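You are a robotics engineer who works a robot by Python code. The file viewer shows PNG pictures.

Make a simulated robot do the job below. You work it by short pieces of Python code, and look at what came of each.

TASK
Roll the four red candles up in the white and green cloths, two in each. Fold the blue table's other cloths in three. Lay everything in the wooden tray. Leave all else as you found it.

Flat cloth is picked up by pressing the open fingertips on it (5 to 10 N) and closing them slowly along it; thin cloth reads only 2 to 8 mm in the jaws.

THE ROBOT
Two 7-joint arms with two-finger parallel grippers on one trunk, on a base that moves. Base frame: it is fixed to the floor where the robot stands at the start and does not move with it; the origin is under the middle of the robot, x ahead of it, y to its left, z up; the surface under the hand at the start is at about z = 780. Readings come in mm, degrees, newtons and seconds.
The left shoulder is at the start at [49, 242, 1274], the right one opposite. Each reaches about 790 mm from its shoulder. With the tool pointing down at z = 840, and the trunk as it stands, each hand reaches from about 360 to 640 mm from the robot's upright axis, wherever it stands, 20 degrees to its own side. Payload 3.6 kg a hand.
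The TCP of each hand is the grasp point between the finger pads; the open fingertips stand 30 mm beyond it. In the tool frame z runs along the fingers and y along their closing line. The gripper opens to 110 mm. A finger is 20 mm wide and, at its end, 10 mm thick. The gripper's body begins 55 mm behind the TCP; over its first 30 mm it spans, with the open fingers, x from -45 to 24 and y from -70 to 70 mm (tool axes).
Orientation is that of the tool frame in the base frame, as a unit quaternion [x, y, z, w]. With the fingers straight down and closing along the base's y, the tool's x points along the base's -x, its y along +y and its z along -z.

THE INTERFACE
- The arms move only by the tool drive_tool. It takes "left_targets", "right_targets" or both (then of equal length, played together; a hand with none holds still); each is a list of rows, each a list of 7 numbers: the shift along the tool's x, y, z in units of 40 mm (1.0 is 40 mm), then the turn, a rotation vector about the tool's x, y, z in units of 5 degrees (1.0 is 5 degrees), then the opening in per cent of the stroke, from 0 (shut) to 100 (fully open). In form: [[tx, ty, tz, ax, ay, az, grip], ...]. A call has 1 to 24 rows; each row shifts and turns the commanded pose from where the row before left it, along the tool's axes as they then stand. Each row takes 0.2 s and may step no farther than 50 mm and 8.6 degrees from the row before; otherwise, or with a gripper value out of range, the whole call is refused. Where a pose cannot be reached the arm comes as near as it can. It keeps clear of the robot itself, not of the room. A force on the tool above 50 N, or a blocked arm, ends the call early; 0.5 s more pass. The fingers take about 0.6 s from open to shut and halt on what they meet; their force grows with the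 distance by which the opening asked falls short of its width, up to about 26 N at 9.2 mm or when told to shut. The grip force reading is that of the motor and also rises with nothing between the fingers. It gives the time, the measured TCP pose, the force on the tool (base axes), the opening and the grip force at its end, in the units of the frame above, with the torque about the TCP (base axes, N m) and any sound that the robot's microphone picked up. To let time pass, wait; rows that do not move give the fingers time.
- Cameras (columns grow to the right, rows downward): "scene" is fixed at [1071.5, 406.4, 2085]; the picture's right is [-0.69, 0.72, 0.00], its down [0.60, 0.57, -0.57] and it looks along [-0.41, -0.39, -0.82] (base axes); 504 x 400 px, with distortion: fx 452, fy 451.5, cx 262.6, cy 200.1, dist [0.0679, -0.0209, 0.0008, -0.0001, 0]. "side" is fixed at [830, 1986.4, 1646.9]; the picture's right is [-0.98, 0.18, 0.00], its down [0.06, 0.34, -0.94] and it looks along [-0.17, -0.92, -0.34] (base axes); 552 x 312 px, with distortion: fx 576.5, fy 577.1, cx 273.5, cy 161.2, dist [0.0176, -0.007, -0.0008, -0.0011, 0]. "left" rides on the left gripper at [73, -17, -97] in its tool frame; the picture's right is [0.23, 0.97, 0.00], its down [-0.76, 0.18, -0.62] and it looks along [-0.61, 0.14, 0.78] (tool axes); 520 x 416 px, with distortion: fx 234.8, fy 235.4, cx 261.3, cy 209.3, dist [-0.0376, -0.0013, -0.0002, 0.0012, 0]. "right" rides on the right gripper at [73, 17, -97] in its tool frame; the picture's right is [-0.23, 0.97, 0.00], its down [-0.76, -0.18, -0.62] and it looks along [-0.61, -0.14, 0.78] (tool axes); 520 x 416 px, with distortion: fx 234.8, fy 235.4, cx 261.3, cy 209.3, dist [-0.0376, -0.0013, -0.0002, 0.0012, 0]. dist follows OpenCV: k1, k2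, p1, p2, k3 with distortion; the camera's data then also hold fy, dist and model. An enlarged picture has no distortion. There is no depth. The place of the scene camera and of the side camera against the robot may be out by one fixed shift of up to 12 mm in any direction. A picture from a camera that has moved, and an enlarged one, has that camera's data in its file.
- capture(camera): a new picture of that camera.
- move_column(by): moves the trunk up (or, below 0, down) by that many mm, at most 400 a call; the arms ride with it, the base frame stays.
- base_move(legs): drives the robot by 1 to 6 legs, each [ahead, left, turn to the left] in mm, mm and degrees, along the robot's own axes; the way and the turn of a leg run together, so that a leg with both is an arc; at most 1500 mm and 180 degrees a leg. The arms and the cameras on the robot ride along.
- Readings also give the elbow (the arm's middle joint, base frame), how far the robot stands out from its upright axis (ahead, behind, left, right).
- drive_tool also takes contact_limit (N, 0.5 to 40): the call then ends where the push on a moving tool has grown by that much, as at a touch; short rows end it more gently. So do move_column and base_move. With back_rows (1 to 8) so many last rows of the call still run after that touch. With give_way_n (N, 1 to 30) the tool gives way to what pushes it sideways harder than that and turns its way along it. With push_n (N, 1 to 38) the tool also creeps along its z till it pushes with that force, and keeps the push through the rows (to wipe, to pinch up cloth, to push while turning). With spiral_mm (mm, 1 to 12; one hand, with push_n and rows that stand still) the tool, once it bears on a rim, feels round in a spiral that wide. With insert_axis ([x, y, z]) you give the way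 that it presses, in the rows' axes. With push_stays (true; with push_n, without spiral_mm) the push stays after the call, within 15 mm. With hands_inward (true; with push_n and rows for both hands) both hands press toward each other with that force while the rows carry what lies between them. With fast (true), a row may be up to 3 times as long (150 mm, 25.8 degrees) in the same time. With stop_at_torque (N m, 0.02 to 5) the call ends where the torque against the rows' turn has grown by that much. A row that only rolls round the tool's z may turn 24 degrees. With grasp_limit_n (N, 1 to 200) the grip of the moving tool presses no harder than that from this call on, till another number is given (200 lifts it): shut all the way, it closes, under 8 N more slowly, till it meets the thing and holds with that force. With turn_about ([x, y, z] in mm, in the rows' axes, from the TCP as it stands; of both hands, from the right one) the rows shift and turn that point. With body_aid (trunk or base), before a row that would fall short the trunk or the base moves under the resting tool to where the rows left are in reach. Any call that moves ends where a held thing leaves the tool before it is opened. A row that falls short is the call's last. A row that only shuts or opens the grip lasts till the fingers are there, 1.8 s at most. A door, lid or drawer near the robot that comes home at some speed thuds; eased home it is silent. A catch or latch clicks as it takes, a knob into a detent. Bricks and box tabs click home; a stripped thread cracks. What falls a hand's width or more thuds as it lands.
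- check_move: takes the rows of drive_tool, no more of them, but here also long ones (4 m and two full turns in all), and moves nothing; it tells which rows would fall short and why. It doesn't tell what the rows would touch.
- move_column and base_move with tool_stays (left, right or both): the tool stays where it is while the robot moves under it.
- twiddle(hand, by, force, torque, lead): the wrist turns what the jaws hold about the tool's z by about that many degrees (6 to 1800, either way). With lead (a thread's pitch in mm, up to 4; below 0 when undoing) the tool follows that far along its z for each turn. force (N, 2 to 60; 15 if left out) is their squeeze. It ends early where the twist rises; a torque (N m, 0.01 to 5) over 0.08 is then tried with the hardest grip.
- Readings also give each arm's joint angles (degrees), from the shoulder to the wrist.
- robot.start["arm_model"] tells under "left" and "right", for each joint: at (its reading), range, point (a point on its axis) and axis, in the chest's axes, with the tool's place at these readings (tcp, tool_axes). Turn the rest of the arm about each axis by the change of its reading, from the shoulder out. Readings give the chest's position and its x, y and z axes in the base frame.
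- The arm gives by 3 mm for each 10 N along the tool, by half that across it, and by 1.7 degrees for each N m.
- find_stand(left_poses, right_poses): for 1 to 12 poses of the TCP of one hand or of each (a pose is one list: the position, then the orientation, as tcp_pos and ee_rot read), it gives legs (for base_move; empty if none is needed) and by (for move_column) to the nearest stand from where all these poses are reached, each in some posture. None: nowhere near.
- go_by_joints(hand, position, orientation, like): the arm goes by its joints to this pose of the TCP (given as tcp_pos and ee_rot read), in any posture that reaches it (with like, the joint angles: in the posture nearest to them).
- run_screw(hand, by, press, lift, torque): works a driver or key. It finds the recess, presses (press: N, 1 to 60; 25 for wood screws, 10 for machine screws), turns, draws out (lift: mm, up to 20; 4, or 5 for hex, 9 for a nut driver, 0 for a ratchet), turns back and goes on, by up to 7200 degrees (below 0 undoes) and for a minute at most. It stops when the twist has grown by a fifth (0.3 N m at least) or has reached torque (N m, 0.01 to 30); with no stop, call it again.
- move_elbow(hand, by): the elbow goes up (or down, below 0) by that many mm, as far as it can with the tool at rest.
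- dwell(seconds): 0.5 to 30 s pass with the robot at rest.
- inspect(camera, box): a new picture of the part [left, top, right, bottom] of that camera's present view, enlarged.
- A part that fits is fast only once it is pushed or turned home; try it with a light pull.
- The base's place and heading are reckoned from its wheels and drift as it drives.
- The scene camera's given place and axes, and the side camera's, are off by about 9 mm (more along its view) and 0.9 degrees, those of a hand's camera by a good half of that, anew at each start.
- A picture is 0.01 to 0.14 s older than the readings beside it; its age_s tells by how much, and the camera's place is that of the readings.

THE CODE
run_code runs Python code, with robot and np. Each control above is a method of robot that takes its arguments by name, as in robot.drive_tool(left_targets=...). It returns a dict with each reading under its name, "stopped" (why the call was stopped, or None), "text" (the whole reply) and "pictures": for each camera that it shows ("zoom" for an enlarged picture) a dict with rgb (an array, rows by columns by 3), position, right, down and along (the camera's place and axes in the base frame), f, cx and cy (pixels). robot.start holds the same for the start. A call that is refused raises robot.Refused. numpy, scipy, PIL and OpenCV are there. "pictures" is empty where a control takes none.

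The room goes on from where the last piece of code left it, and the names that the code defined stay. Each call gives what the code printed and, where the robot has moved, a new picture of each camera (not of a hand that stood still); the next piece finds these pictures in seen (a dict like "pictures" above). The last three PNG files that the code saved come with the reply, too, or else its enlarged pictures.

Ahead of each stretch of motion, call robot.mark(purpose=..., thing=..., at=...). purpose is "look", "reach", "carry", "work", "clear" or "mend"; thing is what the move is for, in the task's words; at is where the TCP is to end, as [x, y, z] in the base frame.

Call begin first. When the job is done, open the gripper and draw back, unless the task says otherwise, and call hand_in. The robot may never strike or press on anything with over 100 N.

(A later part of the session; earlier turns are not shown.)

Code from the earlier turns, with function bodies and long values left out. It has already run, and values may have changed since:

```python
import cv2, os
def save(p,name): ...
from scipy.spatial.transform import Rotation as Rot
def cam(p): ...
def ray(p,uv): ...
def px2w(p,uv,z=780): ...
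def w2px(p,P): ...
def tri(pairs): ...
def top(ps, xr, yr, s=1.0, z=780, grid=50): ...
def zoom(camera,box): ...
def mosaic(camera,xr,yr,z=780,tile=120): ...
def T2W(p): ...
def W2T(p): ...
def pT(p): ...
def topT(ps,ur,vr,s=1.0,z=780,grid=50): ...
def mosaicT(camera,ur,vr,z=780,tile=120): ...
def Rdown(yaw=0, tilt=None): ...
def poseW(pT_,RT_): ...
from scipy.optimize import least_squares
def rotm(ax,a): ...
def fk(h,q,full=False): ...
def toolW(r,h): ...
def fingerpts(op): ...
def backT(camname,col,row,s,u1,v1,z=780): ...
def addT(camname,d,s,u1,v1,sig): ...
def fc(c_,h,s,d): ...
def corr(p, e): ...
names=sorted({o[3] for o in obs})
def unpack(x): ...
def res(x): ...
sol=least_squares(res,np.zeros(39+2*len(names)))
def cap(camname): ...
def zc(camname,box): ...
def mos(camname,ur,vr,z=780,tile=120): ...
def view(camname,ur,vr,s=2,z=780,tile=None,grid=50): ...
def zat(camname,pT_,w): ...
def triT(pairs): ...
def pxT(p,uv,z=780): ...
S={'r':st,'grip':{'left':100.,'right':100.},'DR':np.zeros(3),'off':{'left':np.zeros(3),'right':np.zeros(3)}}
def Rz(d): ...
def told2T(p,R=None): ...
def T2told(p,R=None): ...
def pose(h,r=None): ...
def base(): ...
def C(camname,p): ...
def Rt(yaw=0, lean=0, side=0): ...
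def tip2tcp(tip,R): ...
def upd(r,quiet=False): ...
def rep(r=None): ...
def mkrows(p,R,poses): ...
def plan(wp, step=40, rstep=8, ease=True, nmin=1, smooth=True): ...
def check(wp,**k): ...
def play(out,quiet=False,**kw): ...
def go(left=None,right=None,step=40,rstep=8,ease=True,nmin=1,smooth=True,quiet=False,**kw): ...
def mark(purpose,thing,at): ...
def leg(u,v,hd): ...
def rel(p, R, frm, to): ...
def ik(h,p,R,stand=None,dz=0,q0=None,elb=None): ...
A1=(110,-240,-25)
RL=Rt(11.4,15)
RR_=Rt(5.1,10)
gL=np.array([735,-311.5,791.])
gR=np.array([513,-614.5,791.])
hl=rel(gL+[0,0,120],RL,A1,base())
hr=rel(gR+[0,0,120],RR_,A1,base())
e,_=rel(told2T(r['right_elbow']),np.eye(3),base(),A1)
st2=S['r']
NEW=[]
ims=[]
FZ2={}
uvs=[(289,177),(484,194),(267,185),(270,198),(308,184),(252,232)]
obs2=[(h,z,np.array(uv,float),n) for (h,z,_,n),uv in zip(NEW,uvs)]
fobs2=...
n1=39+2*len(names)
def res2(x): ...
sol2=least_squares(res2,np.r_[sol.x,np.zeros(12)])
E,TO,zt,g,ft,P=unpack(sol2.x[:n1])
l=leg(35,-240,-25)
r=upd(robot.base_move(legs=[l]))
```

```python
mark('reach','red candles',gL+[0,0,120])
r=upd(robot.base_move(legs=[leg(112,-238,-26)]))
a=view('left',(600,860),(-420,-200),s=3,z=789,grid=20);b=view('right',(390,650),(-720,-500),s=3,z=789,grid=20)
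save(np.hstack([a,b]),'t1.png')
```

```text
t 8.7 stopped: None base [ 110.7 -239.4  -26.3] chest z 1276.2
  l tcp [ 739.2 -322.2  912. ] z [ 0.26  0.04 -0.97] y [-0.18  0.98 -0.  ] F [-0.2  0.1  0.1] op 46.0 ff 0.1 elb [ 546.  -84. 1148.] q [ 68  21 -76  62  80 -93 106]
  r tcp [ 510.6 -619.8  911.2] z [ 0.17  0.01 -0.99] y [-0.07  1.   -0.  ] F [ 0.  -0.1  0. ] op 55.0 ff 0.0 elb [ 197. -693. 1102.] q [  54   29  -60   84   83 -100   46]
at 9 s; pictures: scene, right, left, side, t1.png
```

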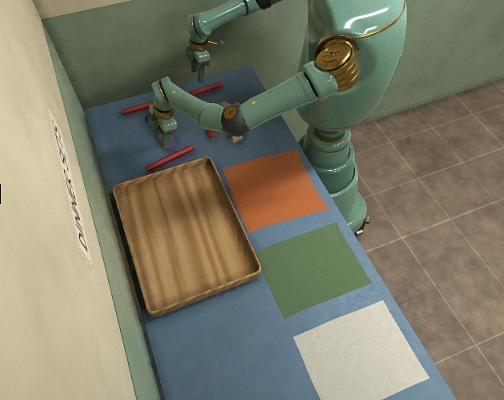

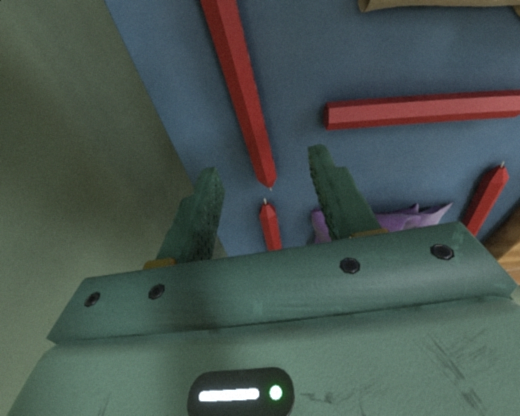

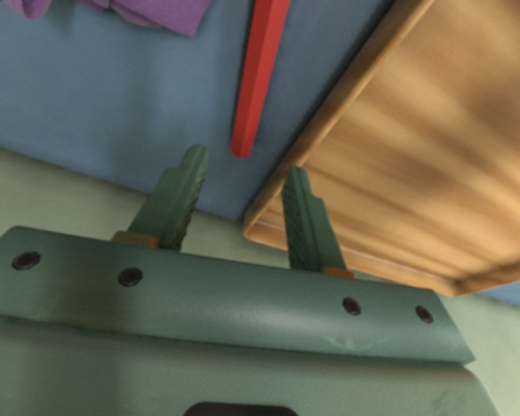

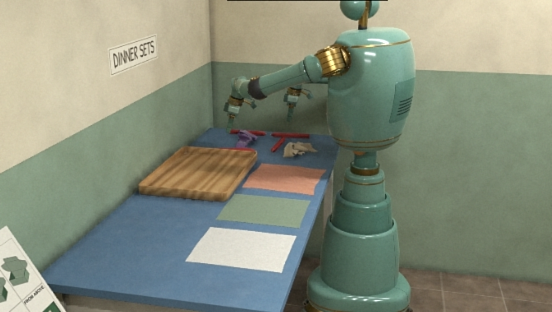

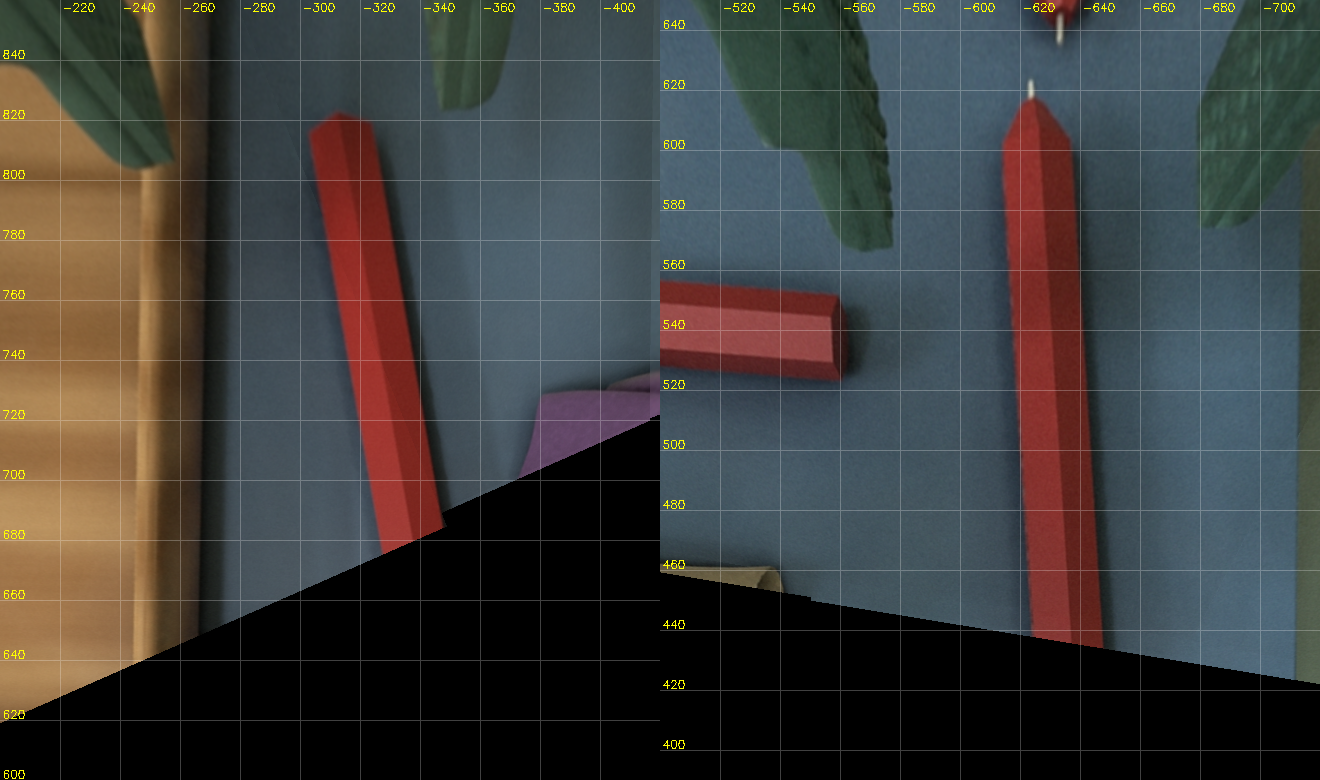

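```python
RL=Rt(10.1,15);RR_=Rt(3.8,10)
cL=np.array([729,-329.3,0.]);cR=np.array([510,-631,0.])
def tcp_at(c,R,ztip,along=8):
    # TCP such that the point 'along' mm above the tips lies over c, with the tips' middle at ztip
    p=np.array([c[0],c[1],0.])+along*R[:,2]*[1,1,0];p[2]=ztip
    return p-30*R[:,2]
pl=tcp_at(cL,RL,786);pr=tcp_at(cR,RR_,790)
mark('reach','red candles',pl)
r=go(left=[(pl+[0,0,45],RL,44),(pl,)],right=[(pr+[0,0,45],RR_,46),(pr,)],step=30)
def touch(h,depth=14,lim=3,back=2,quiet=True):
    p,R=pose(h);n=int(np.ceil(depth/2.5))
    poses=[(p-[0,0,depth*(i+1)/n],R,S['grip'][h]) for i in range(n)]
    if back: poses.append((poses[-1][0]+[0,0,back],R,S['grip'][h]))
    kw=dict(back_rows=1) if back else {}
    r=robot.drive_tool(**{h+'_targets':mkrows(p,R,poses)},contact_limit=lim,**kw);upd(r,quiet)
    print(h,'touch:',r['stopped'],'tip z',(pose(h)[0]+30*pose(h)[1][:,2]).round(1),r[h+'_wrist_force']);return r
touch('left',16);touch('right',16);rep()
```

```text
t 10.1 stopped: None base [ 110.7 -239.4  -26.3] chest z 1276.3
  l tcp [ 723.7 -330.1  815.3] z [ 0.26  0.04 -0.97] y [-0.17  0.98 -0.  ] F [-0.1  0.1  0.1] op 43.0 ff 0.0 elb [ 517. -122. 1109.] q [ 61  12 -78  45  70 -77  97]
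  r tcp [ 506.5 -631.1  819.6] z [ 0.17  0.01 -0.99] y [-0.07  1.   -0.  ] F [0.  0.2 0.3] op 45.6 ff 0.0 elb [ 193. -667. 1072.] q [ 48  25 -61  70  72 -84  32]
   left joints allow a turn about the tool's z of : [270.0, -80.0]
   right joints allow a turn about the tool's z of : [170.0, -200.0]
left touch: None tip z [ 730.8 -328.4  776.2] [0.1, 0.1, 0.3]
right touch: None tip z [ 511.2 -631.2  788. ] [0.4, -0.3, -0.1]
t 14.6 stopped: None base [ 110.7 -239.4  -26.3] chest z 1276.2
  l tcp [ 723.6 -330.2  805.5] z [ 0.25  0.04 -0.97] y [-0.17  0.98 -0.  ] F [-0.   0.1  0. ] op 43.0 ff 0.0 elb [ 512. -129. 1106.] q [ 61  11 -77  42  69 -75  95]
  r tcp [ 506.1 -631.5  817.6] z [ 0.17  0.01 -0.99] y [-0.07  1.   -0.  ] F [ 0.5 -0.1 -0.1] op 45.6 ff 0.1 elb [ 193. -667. 1071.] q [ 48  25 -61  70  72 -84  32]
   right joints allow a turn about the tool's z of : [170.0, -200.0]
   a touch in row 4; it went on from row 8 :
at 15 s; pictures: scene, right, left, side
```

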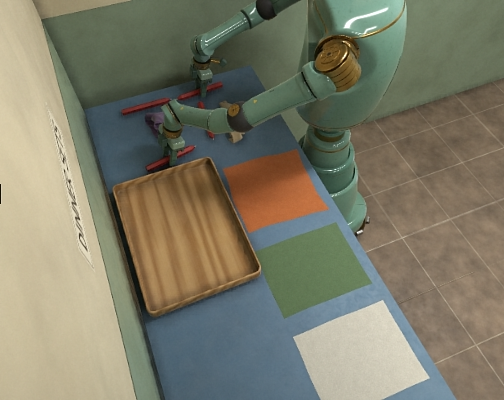

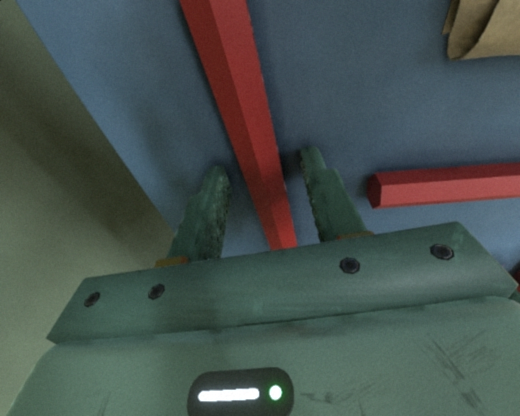

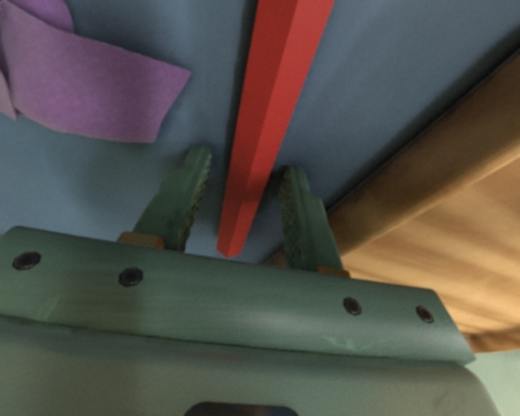

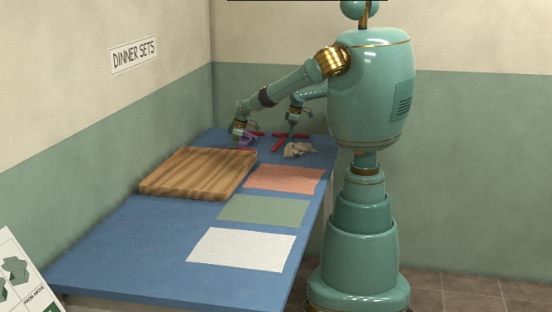

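```python
S['off']['left'][2]=8.0;S['off']['right'][2]=-4.2
mark('reach','red candles',pose('left')[0])
r=go(left=[(None,None,0)],right=[(None,None,0)],nmin=1,grasp_limit_n=12)
if 15<r['left_opening']<28 and 15<r['right_opening']<28:
    pl=pose('left')[0];pr=pose('right')[0]
    mark('carry','red candles',pl+[-30,10,110])
    r=go(left=[(pl+[0,0,45],),(pl+[-30,10,110],)],right=[(pr+[0,0,45],),(pr+[0,30,110],)],step=30)
```

```text
t 16.4 stopped: None base [ 110.7 -239.4  -26.3] chest z 1276.3
  l tcp [ 723.4 -329.5  814. ] z [ 0.25  0.05 -0.97] y [-0.17  0.98  0.  ] F [ 0.2 -0.2  2. ] op 24.2 ff 9.5 elb [ 513. -128. 1106.] q [ 60  11 -77  42  69 -75  95]
  r tcp [ 506.1 -631.3  813.5] z [ 0.17  0.01 -0.99] y [-0.07  1.   -0.  ] F [-0.2  0.4  1.2] op 24.2 ff 10.4 elb [ 194. -667. 1071.] q [ 48  25 -61  70  72 -84  32]
   left_mean force : [0.07, -0.05, 0.72]
   right_mean force : [0.43, -0.22, -0.04]
   left joints allow a turn about the tool's z of : [270.0, -80.0]
   right joints allow a turn about the tool's z of : [170.0, -200.0]
t 17.8 stopped: None base [ 110.7 -239.4  -26.3] chest z 1277.0
  l tcp [ 693.  -319.3  924. ] z [ 0.26  0.04 -0.97] y [-0.18  0.98 -0.  ] F [ 0.  -0.1 -0.8] op 24.1 ff 12.3 elb [ 544.  -59. 1138.] q [  65   26  -76   76   80 -101  118]
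  r tcp [ 505.9 -601.3  923.2] z [ 0.17  0.01 -0.99] y [-0.07  1.   -0.  ] F [ 0.5  0.2 -1.1] op 24.2 ff 9.8 elb [ 198. -693. 1104.] q [  55   29  -60   89   85 -104   52]
   left joints allow a turn about the tool's z of : [290.0, -50.0]
   right joints allow a turn about the tool's z of : [120.0, -220.0]
at 18 s; pictures: scene, right, left, side
```

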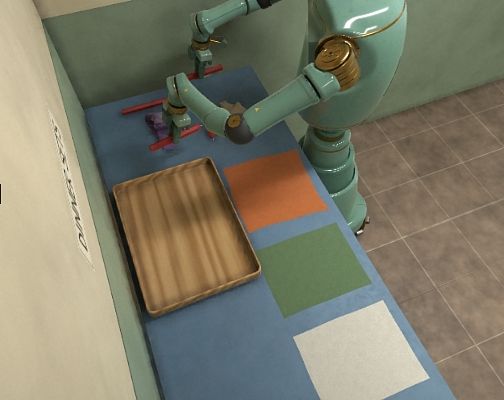

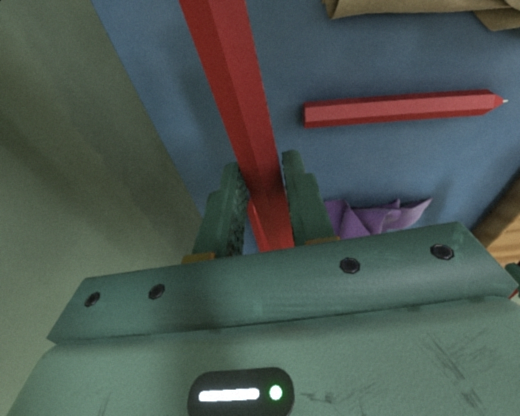

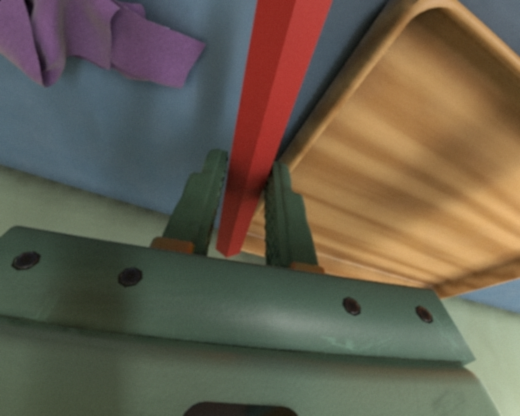

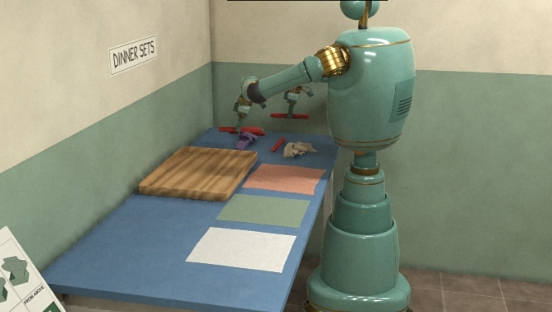

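```python
S['DR']=np.array([-1.,18,0]);rep()
b0=base();l1=leg(60,-30,0);l2=[15,605,0]
print(l1)
mark('carry','red candles',rel(*pose('left'),b0,(75,575,0))[0])
r=upd(robot.base_move(legs=[l1,l2]))
a=view('left',(230,900),(350,1150),s=1,z=780);b=view('right',(230,900),(100,900),s=1,z=780)
save(np.hstack([a,b]),'t1.png')
```

```text
t 17.8 stopped: None base [ 109.7 -221.4  -26.3] chest z 1277.0
  l tcp [ 692.  -301.3  924. ] z [ 0.26  0.04 -0.97] y [-0.18  0.98 -0.  ] F [ 0.  -0.1 -0.8] op 24.1 ff 12.3 elb [ 543.  -41. 1138.] q [  65   26  -76   76   80 -101  118]
  r tcp [ 504.9 -583.3  923.2] z [ 0.17  0.01 -0.99] y [-0.07  1.   -0.  ] F [ 0.5  0.2 -1.1] op 24.2 ff 9.8 elb [ 197. -675. 1104.] q [  55   29  -60   89   85 -104   52]
   left joints allow a turn about the tool's z of : [290.0, -50.0]
   right joints allow a turn about the tool's z of : [120.0, -220.0]
[-92.71428016019311, 176.6672867212346, 26.299999999999997]
t 23.2 stopped: None base [ 68.3 586.3  -0.1] chest z 1277.0
  l tcp [627.  769.2 923.8] z [ 0.21  0.15 -0.97] y [-0.59  0.81 -0.  ] F [-0.1 -0.1 -0.4] op 24.1 ff 12.8 elb [ 378.  937. 1138.] q [  65   25  -76   76   80 -101  117]
  r tcp [582.5 433.6 923.2] z [ 0.15  0.09 -0.99] y [-0.5   0.87  0.  ] F [ 0.5  0.  -0.5] op 24.2 ff 9.9 elb [ 347.  216. 1104.] q [  55   29  -60   89   85 -104   52]
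at 23 s; pictures: scene, right, left, side, t1.png
```

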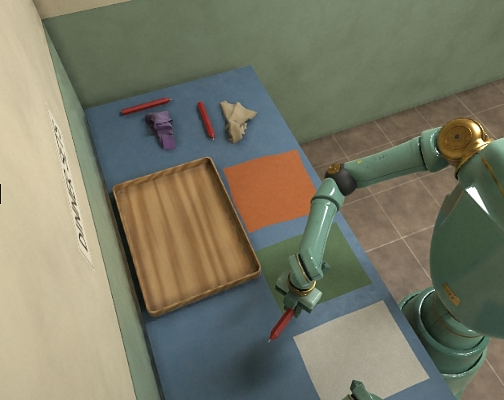

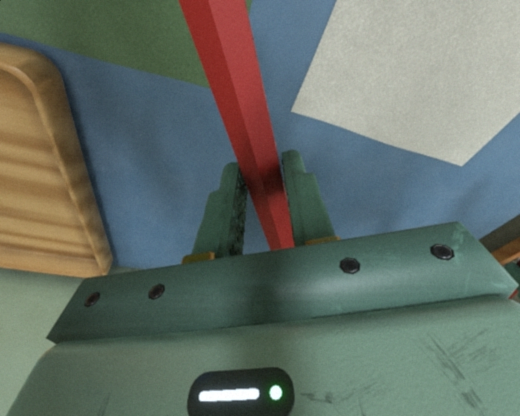

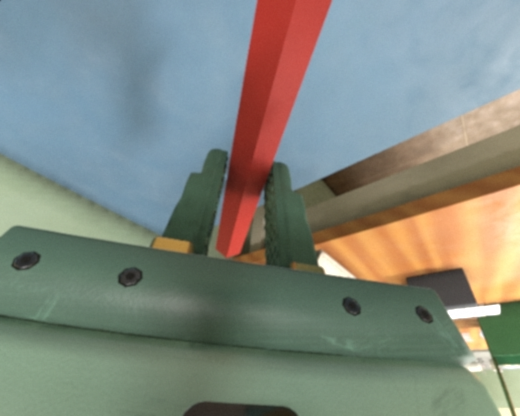

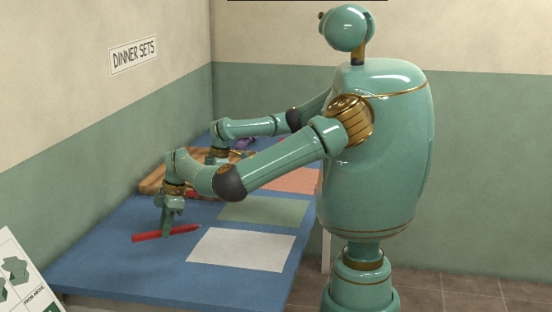

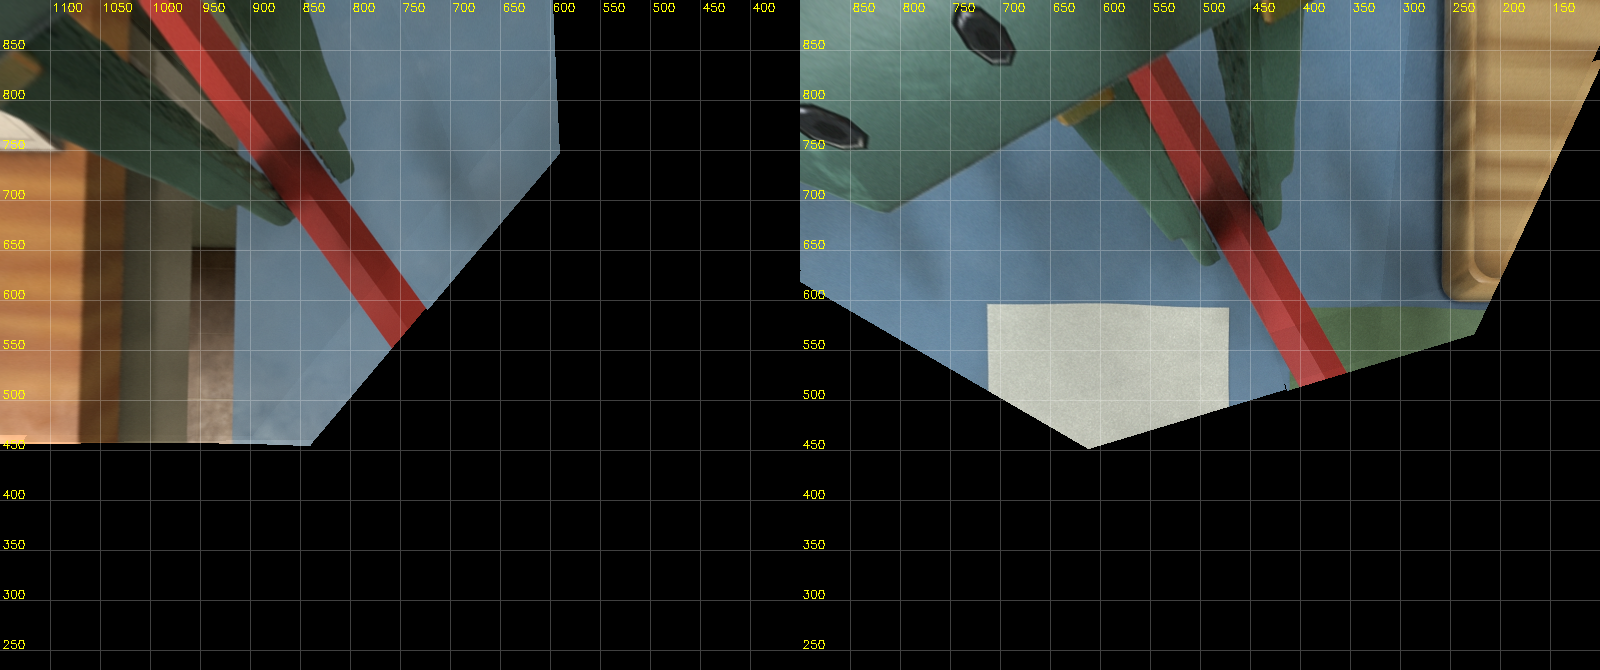

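```python
def localize(pairs,rot=True):
    A=np.array([p[0][:2] for p in pairs],float);B=np.array([p[1][:2] for p in pairs],float)
    a=A-A.mean(0);b=B-B.mean(0)
    th=np.degrees(np.arctan2((a[:,0]*b[:,1]-a[:,1]*b[:,0]).sum(),(a*b).sum())) if rot and len(A)>1 else 0
    D=Rz(th)[:2,:2];t=B.mean(0)-D@A.mean(0)
    S['DR']=np.r_[D@S['DR'][:2]+t,S['DR'][2]+th];print('turn',round(th,2),'rest',(A@D.T+t-B).round(1).tolist(),'base',base().round(1))
localize([((596,712),(574,698.4)),((592,471),(576.1,459.1))])
mark('carry','red candles',pose('left')[0])
r=upd(robot.move_column(by=-110,tool_stays='both'))
print(r['chest position'],r['chest axes'],r['stands out'],r['trunk travel left (down, up)'])
save(view('right',(450,900),(150,800),s=1.6,z=781),'t1.png')
```

```text
turn 1.45 rest [[-0.0, 0.9], [0.0, -0.9]] base [ 49.7 560.2   1.4]
t 25.6 stopped: None base [ 49.7 560.2   1.4] chest z 1169.6
  l tcp [603.1 758.1 923.6] z [ 0.21  0.16 -0.97] y [-0.61  0.79 -0.  ] F [ 0.1  0.  -0.7] op 24.1 ff 12.8 elb [ 383.  954. 1077.] q [  79   32  -74   94   99 -120  134]
  r tcp [568.1 421.3 923.4] z [ 0.14  0.09 -0.99] y [-0.52  0.85 -0.  ] F [ 0.1  0.1 -0.7] op 24.2 ff 9.7 elb [ 383.  172. 1046.] q [  70   35  -61  104  105 -121   70]
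[346.6, 470.0, 1169.6] [[0.905, -0.3924, -0.164], [0.3978, 0.9175, 0.0], [0.1505, -0.0653, 0.9865]] [600.0, 290.0, 460.0, 470.0] [-281.0, 482.0]
at 26 s; pictures: scene, side, t1.png
```

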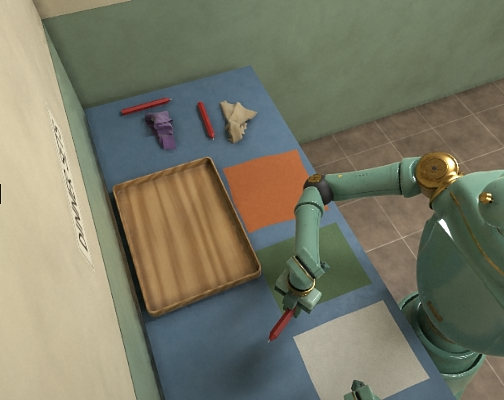

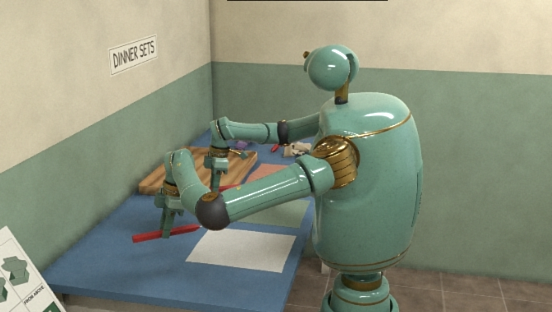

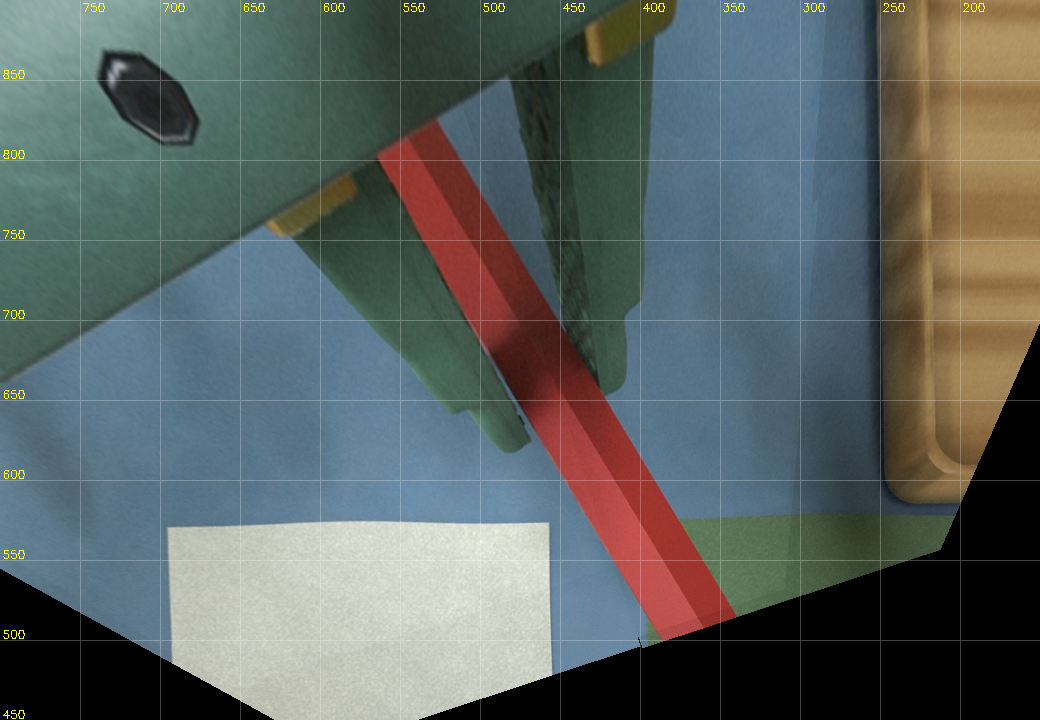

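```python
RL=Rt(-90,15);RR_=Rt(90,10)
pl=tcp_at([623,570],RL,785+7);prw=np.array([570,345,880.])
wp={'left':[(pl+[-10,60,85],Rt(-50,15)),(pl+[0,5,40],Rt(-88,15)),(pl,RL)],'right':[([575,365,905],Rt(70,10)),([572,350,890],Rt(88,10)),(prw,RR_)]}
c=check(wp)
if 'every row' in c['text']:
    mark('carry','red candles',pl)
    r=go(**wp)
    r=touch('left',14,lim=2,back=0,quiet=False)
```

```text
18 rows: every row is in reach
t 29.6 stopped: None base [ 49.8 560.2   1.4] chest z 1166.9
  l tcp [623.5 575.4 821.1] z [ 0.   -0.26 -0.97] y [1. 0. 0.] F [ 0.1  0.1 -0.2] op 24.1 ff 12.5 elb [ 399.  807. 1012.] q [ 68   4 -63  57  91 -96 -18]
  r tcp [569.5 345.  880. ] z [-0.    0.18 -0.98] y [-1. -0.  0.] F [ 0.4  0.3 -0.8] op 24.2 ff 10.2 elb [ 343.  140. 1013.] q [  58   41  -47   97  110 -121   -5]
   left joints allow a turn about the tool's z of : [150.0, -190.0]
   right joints allow a turn about the tool's z of : [180.0, -180.0]
t 31.2 stopped: stopped in row 6 (left hand): the force on the tool changed by as much as was asked; the commanded pose now lies on the row's line, as far along as the tool got base [ 49.7 560.2   1.4] chest z 1166.8
  l tcp [623.5 574.8 813.8] z [ 0.   -0.26 -0.97] y [1. 0. 0.] F [ 0.   0.  -0.3] op 24.1 ff 12.6 elb [ 397.  804. 1010.] q [ 68   3 -63  56  90 -95 -19]
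  r tcp [570.1 345.  879.4] z [-0.    0.18 -0.98] y [-1.  0.  0.] F [ 0.3  0.  -0.6] op 24.2 ff 10.1 elb [ 343.  140. 1012.] q [  58   41  -47   97  109 -121   -5]
   left joints allow a turn about the tool's z of : [150.0, -190.0]
   stopped in row 6 (left hand) : the force on the tool changed by as much as was asked; the commanded pose now lies on the row's line, as far along as the tool got
left touch: stopped in row 6 (left hand): the force on the tool changed by as much as was asked; the commanded pose now lies on the row's line, as far along as the tool got tip z [623.6 567.1 784.8] [0.0, 0.0, -0.3]
at 31 s; pictures: scene, right, left, side
```

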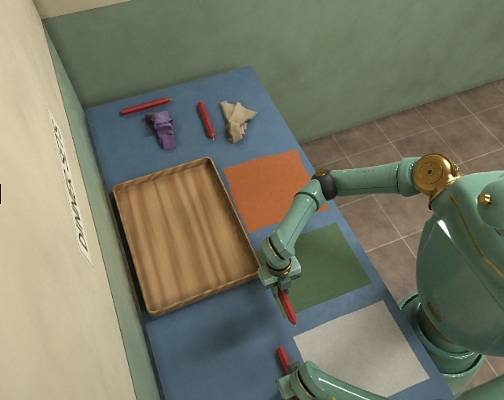

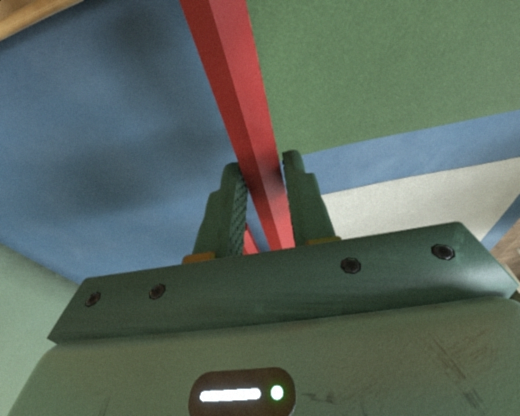

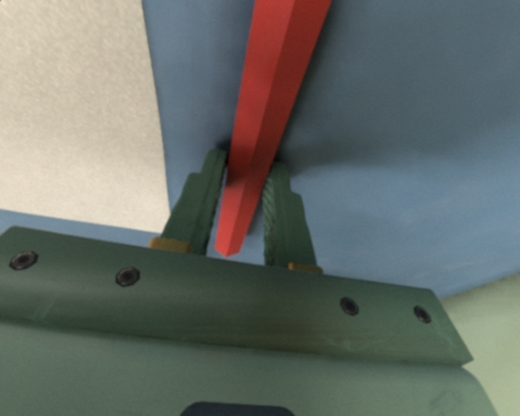

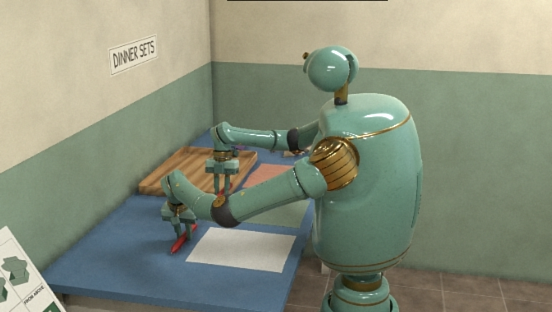

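```python
p=pose('left')[0]
mark('clear','red candles',[548,740,885])
r=go(left=[(p,None,42)],nmin=2,quiet=True)
r=go(left=[(p+[0,8,40],None,42),([575,690,885],Rt(-90,5),38),([548,745,885],Rt(-90,0),36)],quiet=True)
pr=tcp_at([584.5,570],RR_,784+8)
mark('carry','red candles',pr)
r=go(right=[([580,500,870],),(pr+[0,-4,30],),(pr,)])
a=view('left',(520,720),(420,760),s=2.5,z=791,grid=20);b=view('right',(520,720),(420,760),s=2.5,z=791,grid=20)
save(np.vstack([a,b]),'t1.png')
```

```text
t 35.6 stopped: None base [ 49.7 560.2   1.4] chest z 1167.4
  l tcp [547.8 745.3 885. ] z [-0. -0. -1.] y [ 1. -0. -0.] F [ 0.2 -0.1  0. ] op 36.1 ff 0.0 elb [ 364.  968. 1045.] q [  71   35  -69   98  108 -119    6]
  r tcp [583.8 567.  821.2] z [ 0.    0.18 -0.98] y [-1.  0. -0.] F [-0.3  0.2 -0.2] op 24.2 ff 9.8 elb [395. 313. 987.] q [  62    7  -59   73   89 -110    0]
   right joints allow a turn about the tool's z of : [170.0, -170.0]
at 36 s; pictures: scene, right, left, side, t1.png
```

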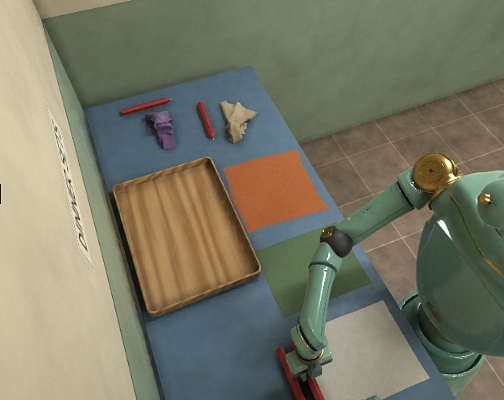

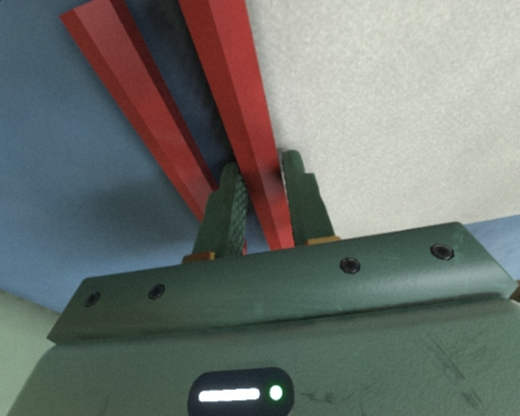

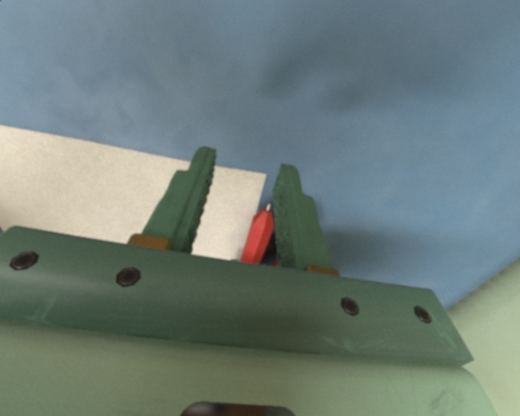

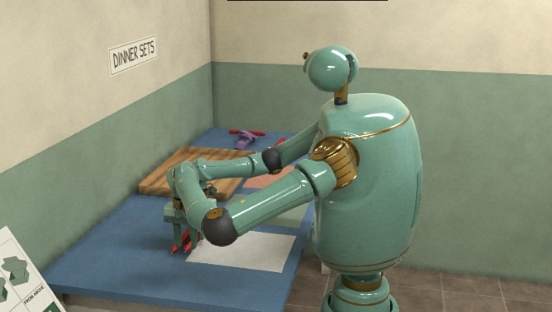

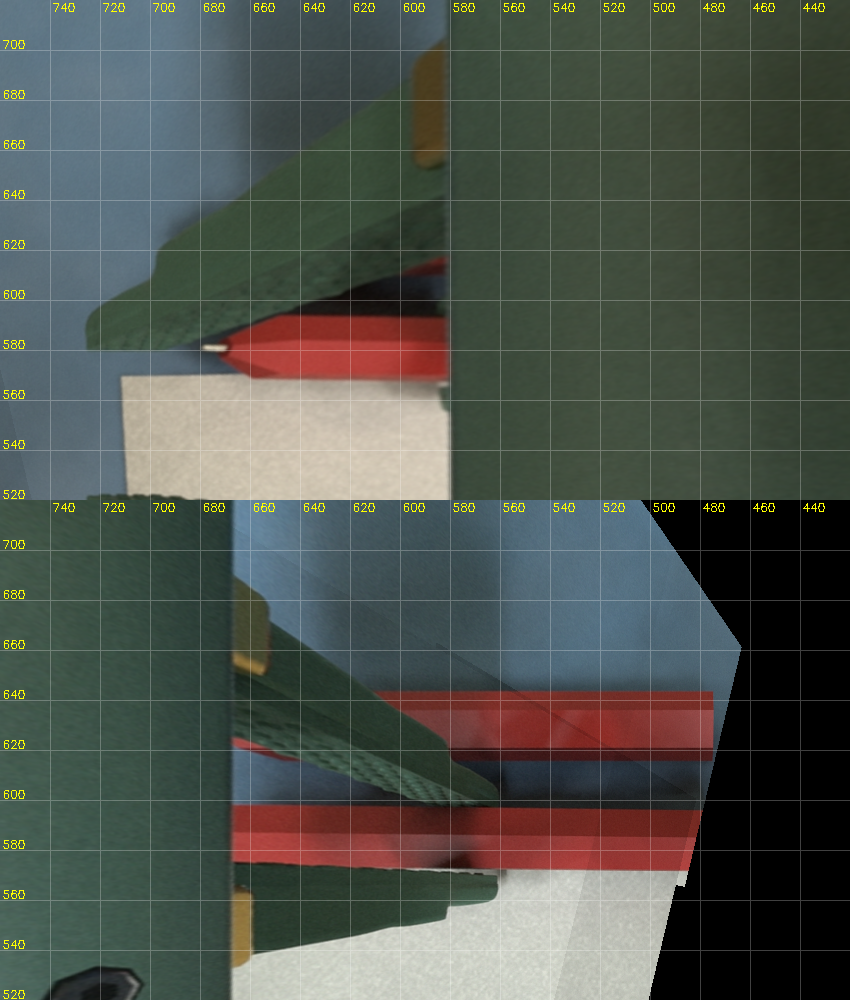

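```python
S['off']['left'][:2]=[4.5,-7]
p=pose('right')[0]
mark('carry','red candles',p+[4.5,0,-7])
r=go(right=[(p+[4.5,0,-3],)],quiet=True)
r=touch('right',10,lim=2,back=0)
p=pose('right')[0];zc_=p[2]
mark('work','red candles',[616.5,p[1],zc_+2])
r=go(right=[(p,None,31)],nmin=2,quiet=True)
r=go(right=[(p+[0,-5,30],None,31)],step=20,quiet=True)
r=go(right=[([612,p[1]-5,zc_+34],None,84),([612,p[1]-2,zc_+20],None,84),([612,p[1],zc_+2],None,84)],step=14,quiet=True)
r=go(right=[([616,p[1],zc_+2],None,56),([616,p[1],zc_+2],None,51)],nmin=5,ease=False)
save(zc('right',[60,0,400,272]),'t1.png')
```

```text
right touch: stopped in row 4 (right hand): the force on the tool changed by as much as was asked; the commanded pose now lies on the row's line, as far along as the tool got tip z [589.4 571.7 783.2] [0.3, 0.0, -0.8]
t 43.3 stopped: None base [ 49.8 560.2   1.4] chest z 1167.3
  l tcp [552.2 738.5 884.9] z [-0. -0. -1.] y [ 1. -0. -0.] F [0.1 0.4 0.1] op 36.1 ff 0.1 elb [ 363.  969. 1045.] q [  71   35  -69   98  108 -119    6]
  r tcp [616.4 566.7 814.5] z [ 0.    0.18 -0.98] y [-1.  0.  0.] F [ 0.2  0.1 -0.3] op 51.3 ff 0.1 elb [ 403.  335. 1001.] q [  65    3  -58   61   86 -106   -9]
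   right joints allow a turn about the tool's z of : [180.0, -160.0]
at 43 s; pictures: scene, right, side, t1.png
```

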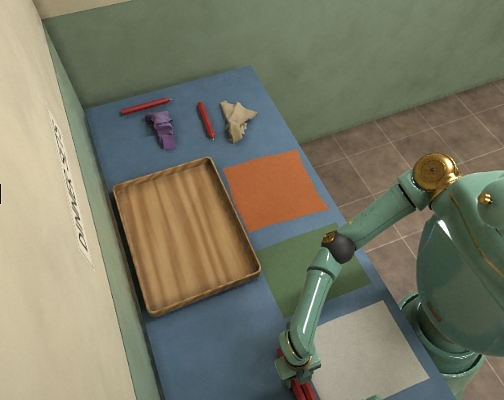

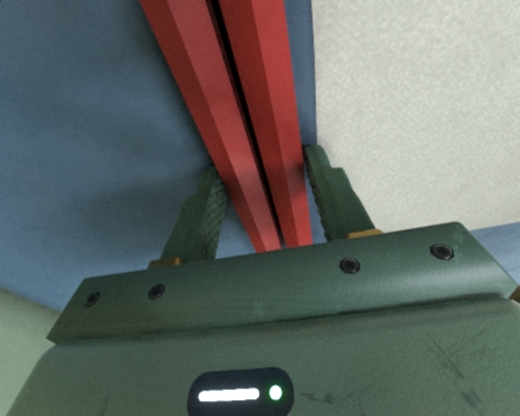

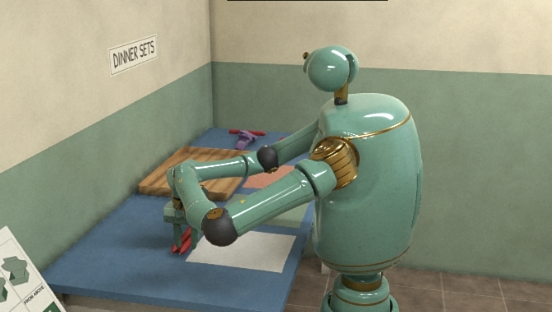

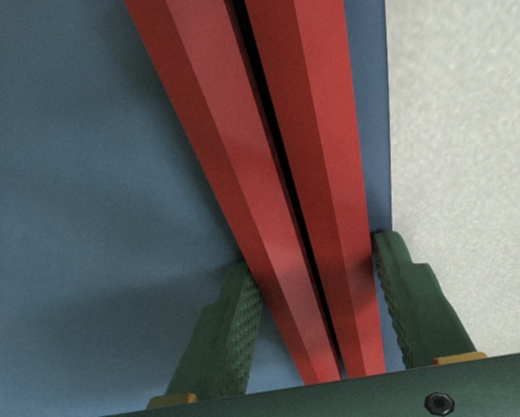

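```python
r=go(right=[(None,None,0)],grasp_limit_n=12)
save(zc('right',[60,0,400,272]),'t1.png')
save(zat('side',[616,600,795],70),'t2.png')
```

```text
t 48.4 stopped: None base [ 49.8 560.2   1.4] chest z 1167.3
  l tcp [552.2 738.6 885. ] z [-0. -0. -1.] y [ 1. -0. -0.] F [0.1 0.4 0.2] op 36.1 ff 0.0 elb [ 363.  969. 1045.] q [  71   35  -69   98  108 -119    6]
  r tcp [616.1 566.2 814.4] z [ 0.    0.18 -0.98] y [-1.  0. -0.] F [0.9 0.8 0.7] op 46.9 ff 12.2 elb [ 403.  335. 1000.] q [  65    4  -58   61   86 -106   -9]
   left_mean force : [0.11, 0.26, 0.18]
   right_mean force : [0.69, 0.18, 0.37]
   right joints allow a turn about the tool's z of : [180.0, -160.0]
at 49 s; pictures: scene, right, side, t1.png, t2.png
```

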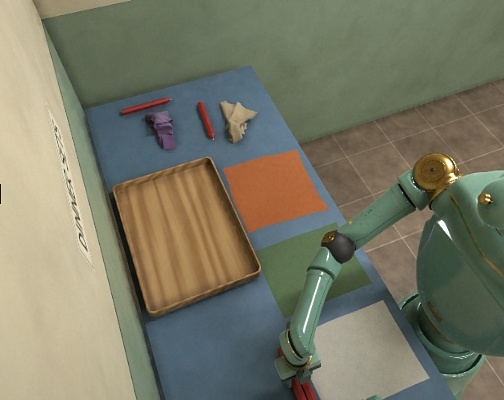

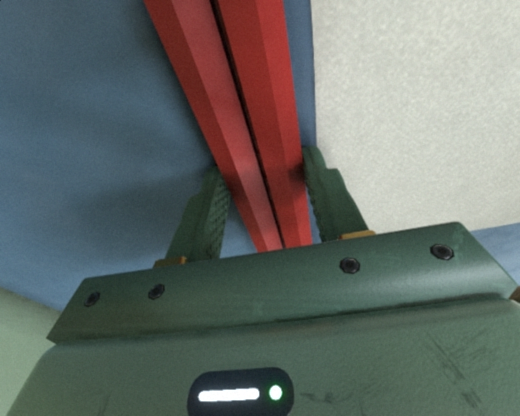

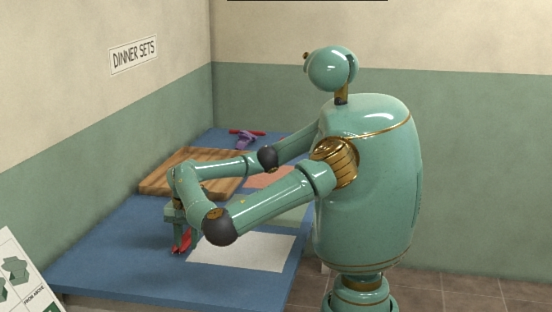

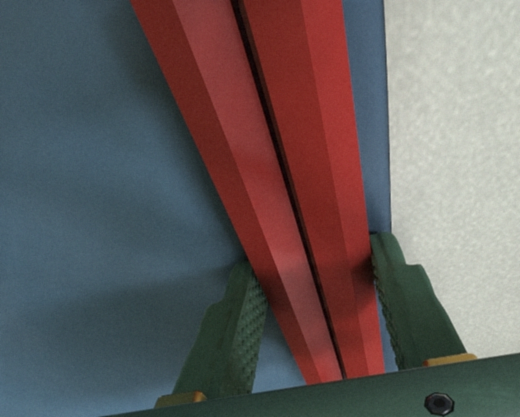

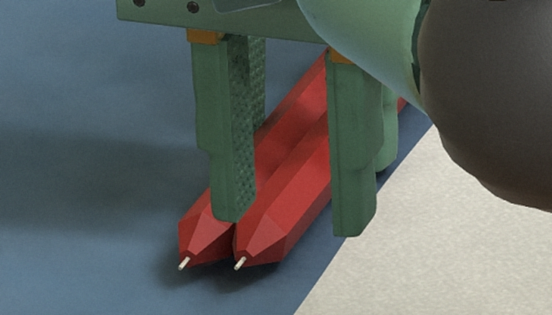

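```python
p=pose('right')[0];RL=Rt(-90);RR_=Rt(90)
mark('reach','white cloth',[544,496,822])
r=go(right=[(p,None,58)],nmin=2,quiet=True,grasp_limit_n=200)
r=go(right=[(p+[0,-5,32],None,58),([580,525,856],Rt(90,4),44),([544,497,840],RR_,36),([544,496,820],RR_,36)],
     left=[([550,720,880],RL,36),([546,685,866],RL,36),([544,657,840],RL,36),([544,656,820],RL,36)],step=30)
a=view('left',(480,680),(540,760),s=3,z=781,grid=20);b=view('right',(480,680),(400,620),s=3,z=781,grid=20)
save(np.hstack([a,b]),'t1.png')
```

```text
t 56.3 stopped: None base [ 49.7 560.2   1.4] chest z 1167.3
  l tcp [544.2 656.2 819.8] z [ 0.  0. -1.] y [ 1. -0.  0.] F [-0.1  0.2  0.2] op 36.1 ff 0.1 elb [ 376.  903. 1007.] q [  66   22  -73   90   96 -113    8]
  r tcp [544.4 495.1 820.5] z [ 0.  0. -1.] y [-1. -0. -0.] F [ 0.4 -0.2 -0.4] op 36.1 ff 0.0 elb [386. 253. 987.] q [  62   19  -65   90   96 -122   14]
   left joints allow a turn about the tool's z of : [180.0, -160.0]
   right joints allow a turn about the tool's z of : [160.0, -180.0]
at 56 s; pictures: scene, right, left, side, t1.png
```

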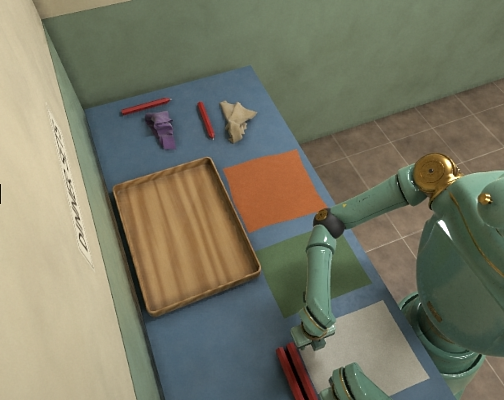

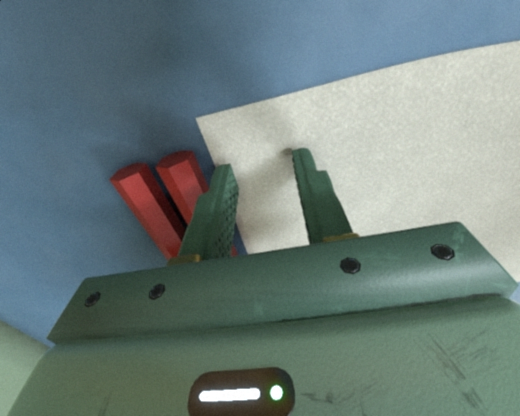

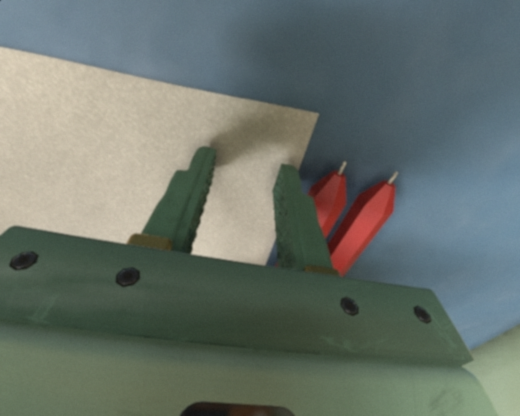

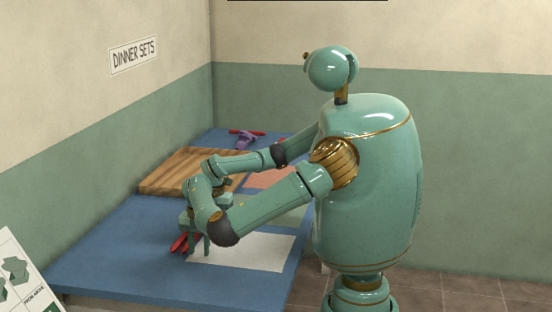

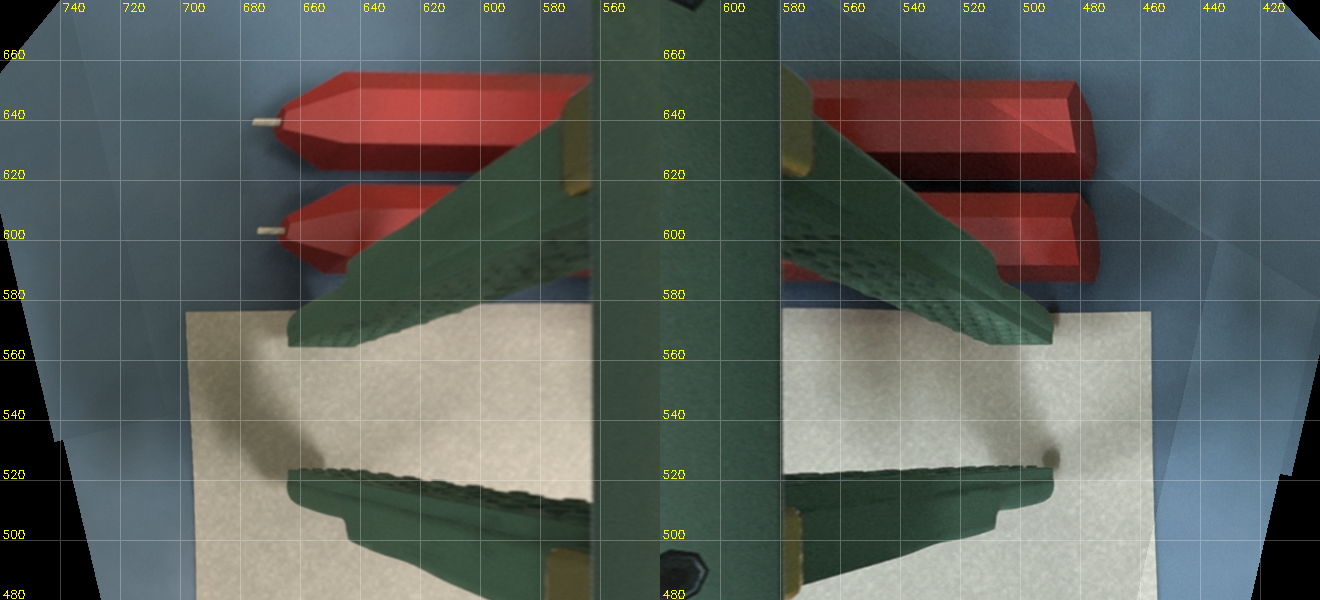

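```python
def pinch(hands,push=7,pre=4,dstep=5.5,shift=None,post=2,quiet=False):
    # press, then shut slowly; shift: {hand: mm along the tool's y during the closing}
    rows={};n=max(int(np.ceil(S['grip'][h]*1.1/dstep)) for h in hands)
    for h in hands:
        g0=S['grip'][h];sy=(shift or {}).get(h,0)
        rows[h]=[[0,0,0,0,0,0,g0]]*pre+[[0,sy/n/40,0,0,0,0,g0*(1-(i+1)/n)] for i in range(n)]+[[0,0,0,0,0,0,0]]*post
    r=robot.drive_tool(**{h+'_targets':rows[h] for h in hands},push_n=push)
    for h in hands: S['grip'][h]=0
    return upd(r,quiet)
mark('reach','white cloth',[544,496,811])
r=go(left=[(pose('left')[0]-[0,0,5],)],right=[(pose('right')[0]-[0,0,5.5],)],quiet=True)
r=pinch(['left','right'],pre=6)
save(np.hstack([zc('left',[130,60,400,276])['rgb'],zc('right',[130,60,400,276])['rgb']]),'t1.png')
save(zat('side',[550,600,795],90),'t2.png')
```

```text
t 70.3 stopped: None base [ 49.8 560.2   1.4] chest z 1167.5
  l tcp [544.  655.4 812.4] z [ 0. -0. -1.] y [1. 0. 0.] F [0.6 0.2 7.3] op 7.3 ff 15.7 elb [ 375.  901. 1003.] q [  65   22  -74   88   95 -111    7]
  r tcp [544.1 495.7 809.7] z [ 0.  0. -1.] y [-1. -0. -0.] F [1.6 0.  6.9] op 7.8 ff 12.2 elb [383. 256. 982.] q [  60   18  -65   88   94 -121   12]
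   left_mean force : [-0.4, 0.49, 6.87]
   right_mean force : [0.47, -0.17, 6.71]
   left joints allow a turn about the tool's z of : [170.0, -160.0]
   right joints allow a turn about the tool's z of : [160.0, -180.0]
at 70 s; pictures: scene, right, left, side, t1.png, t2.png
```

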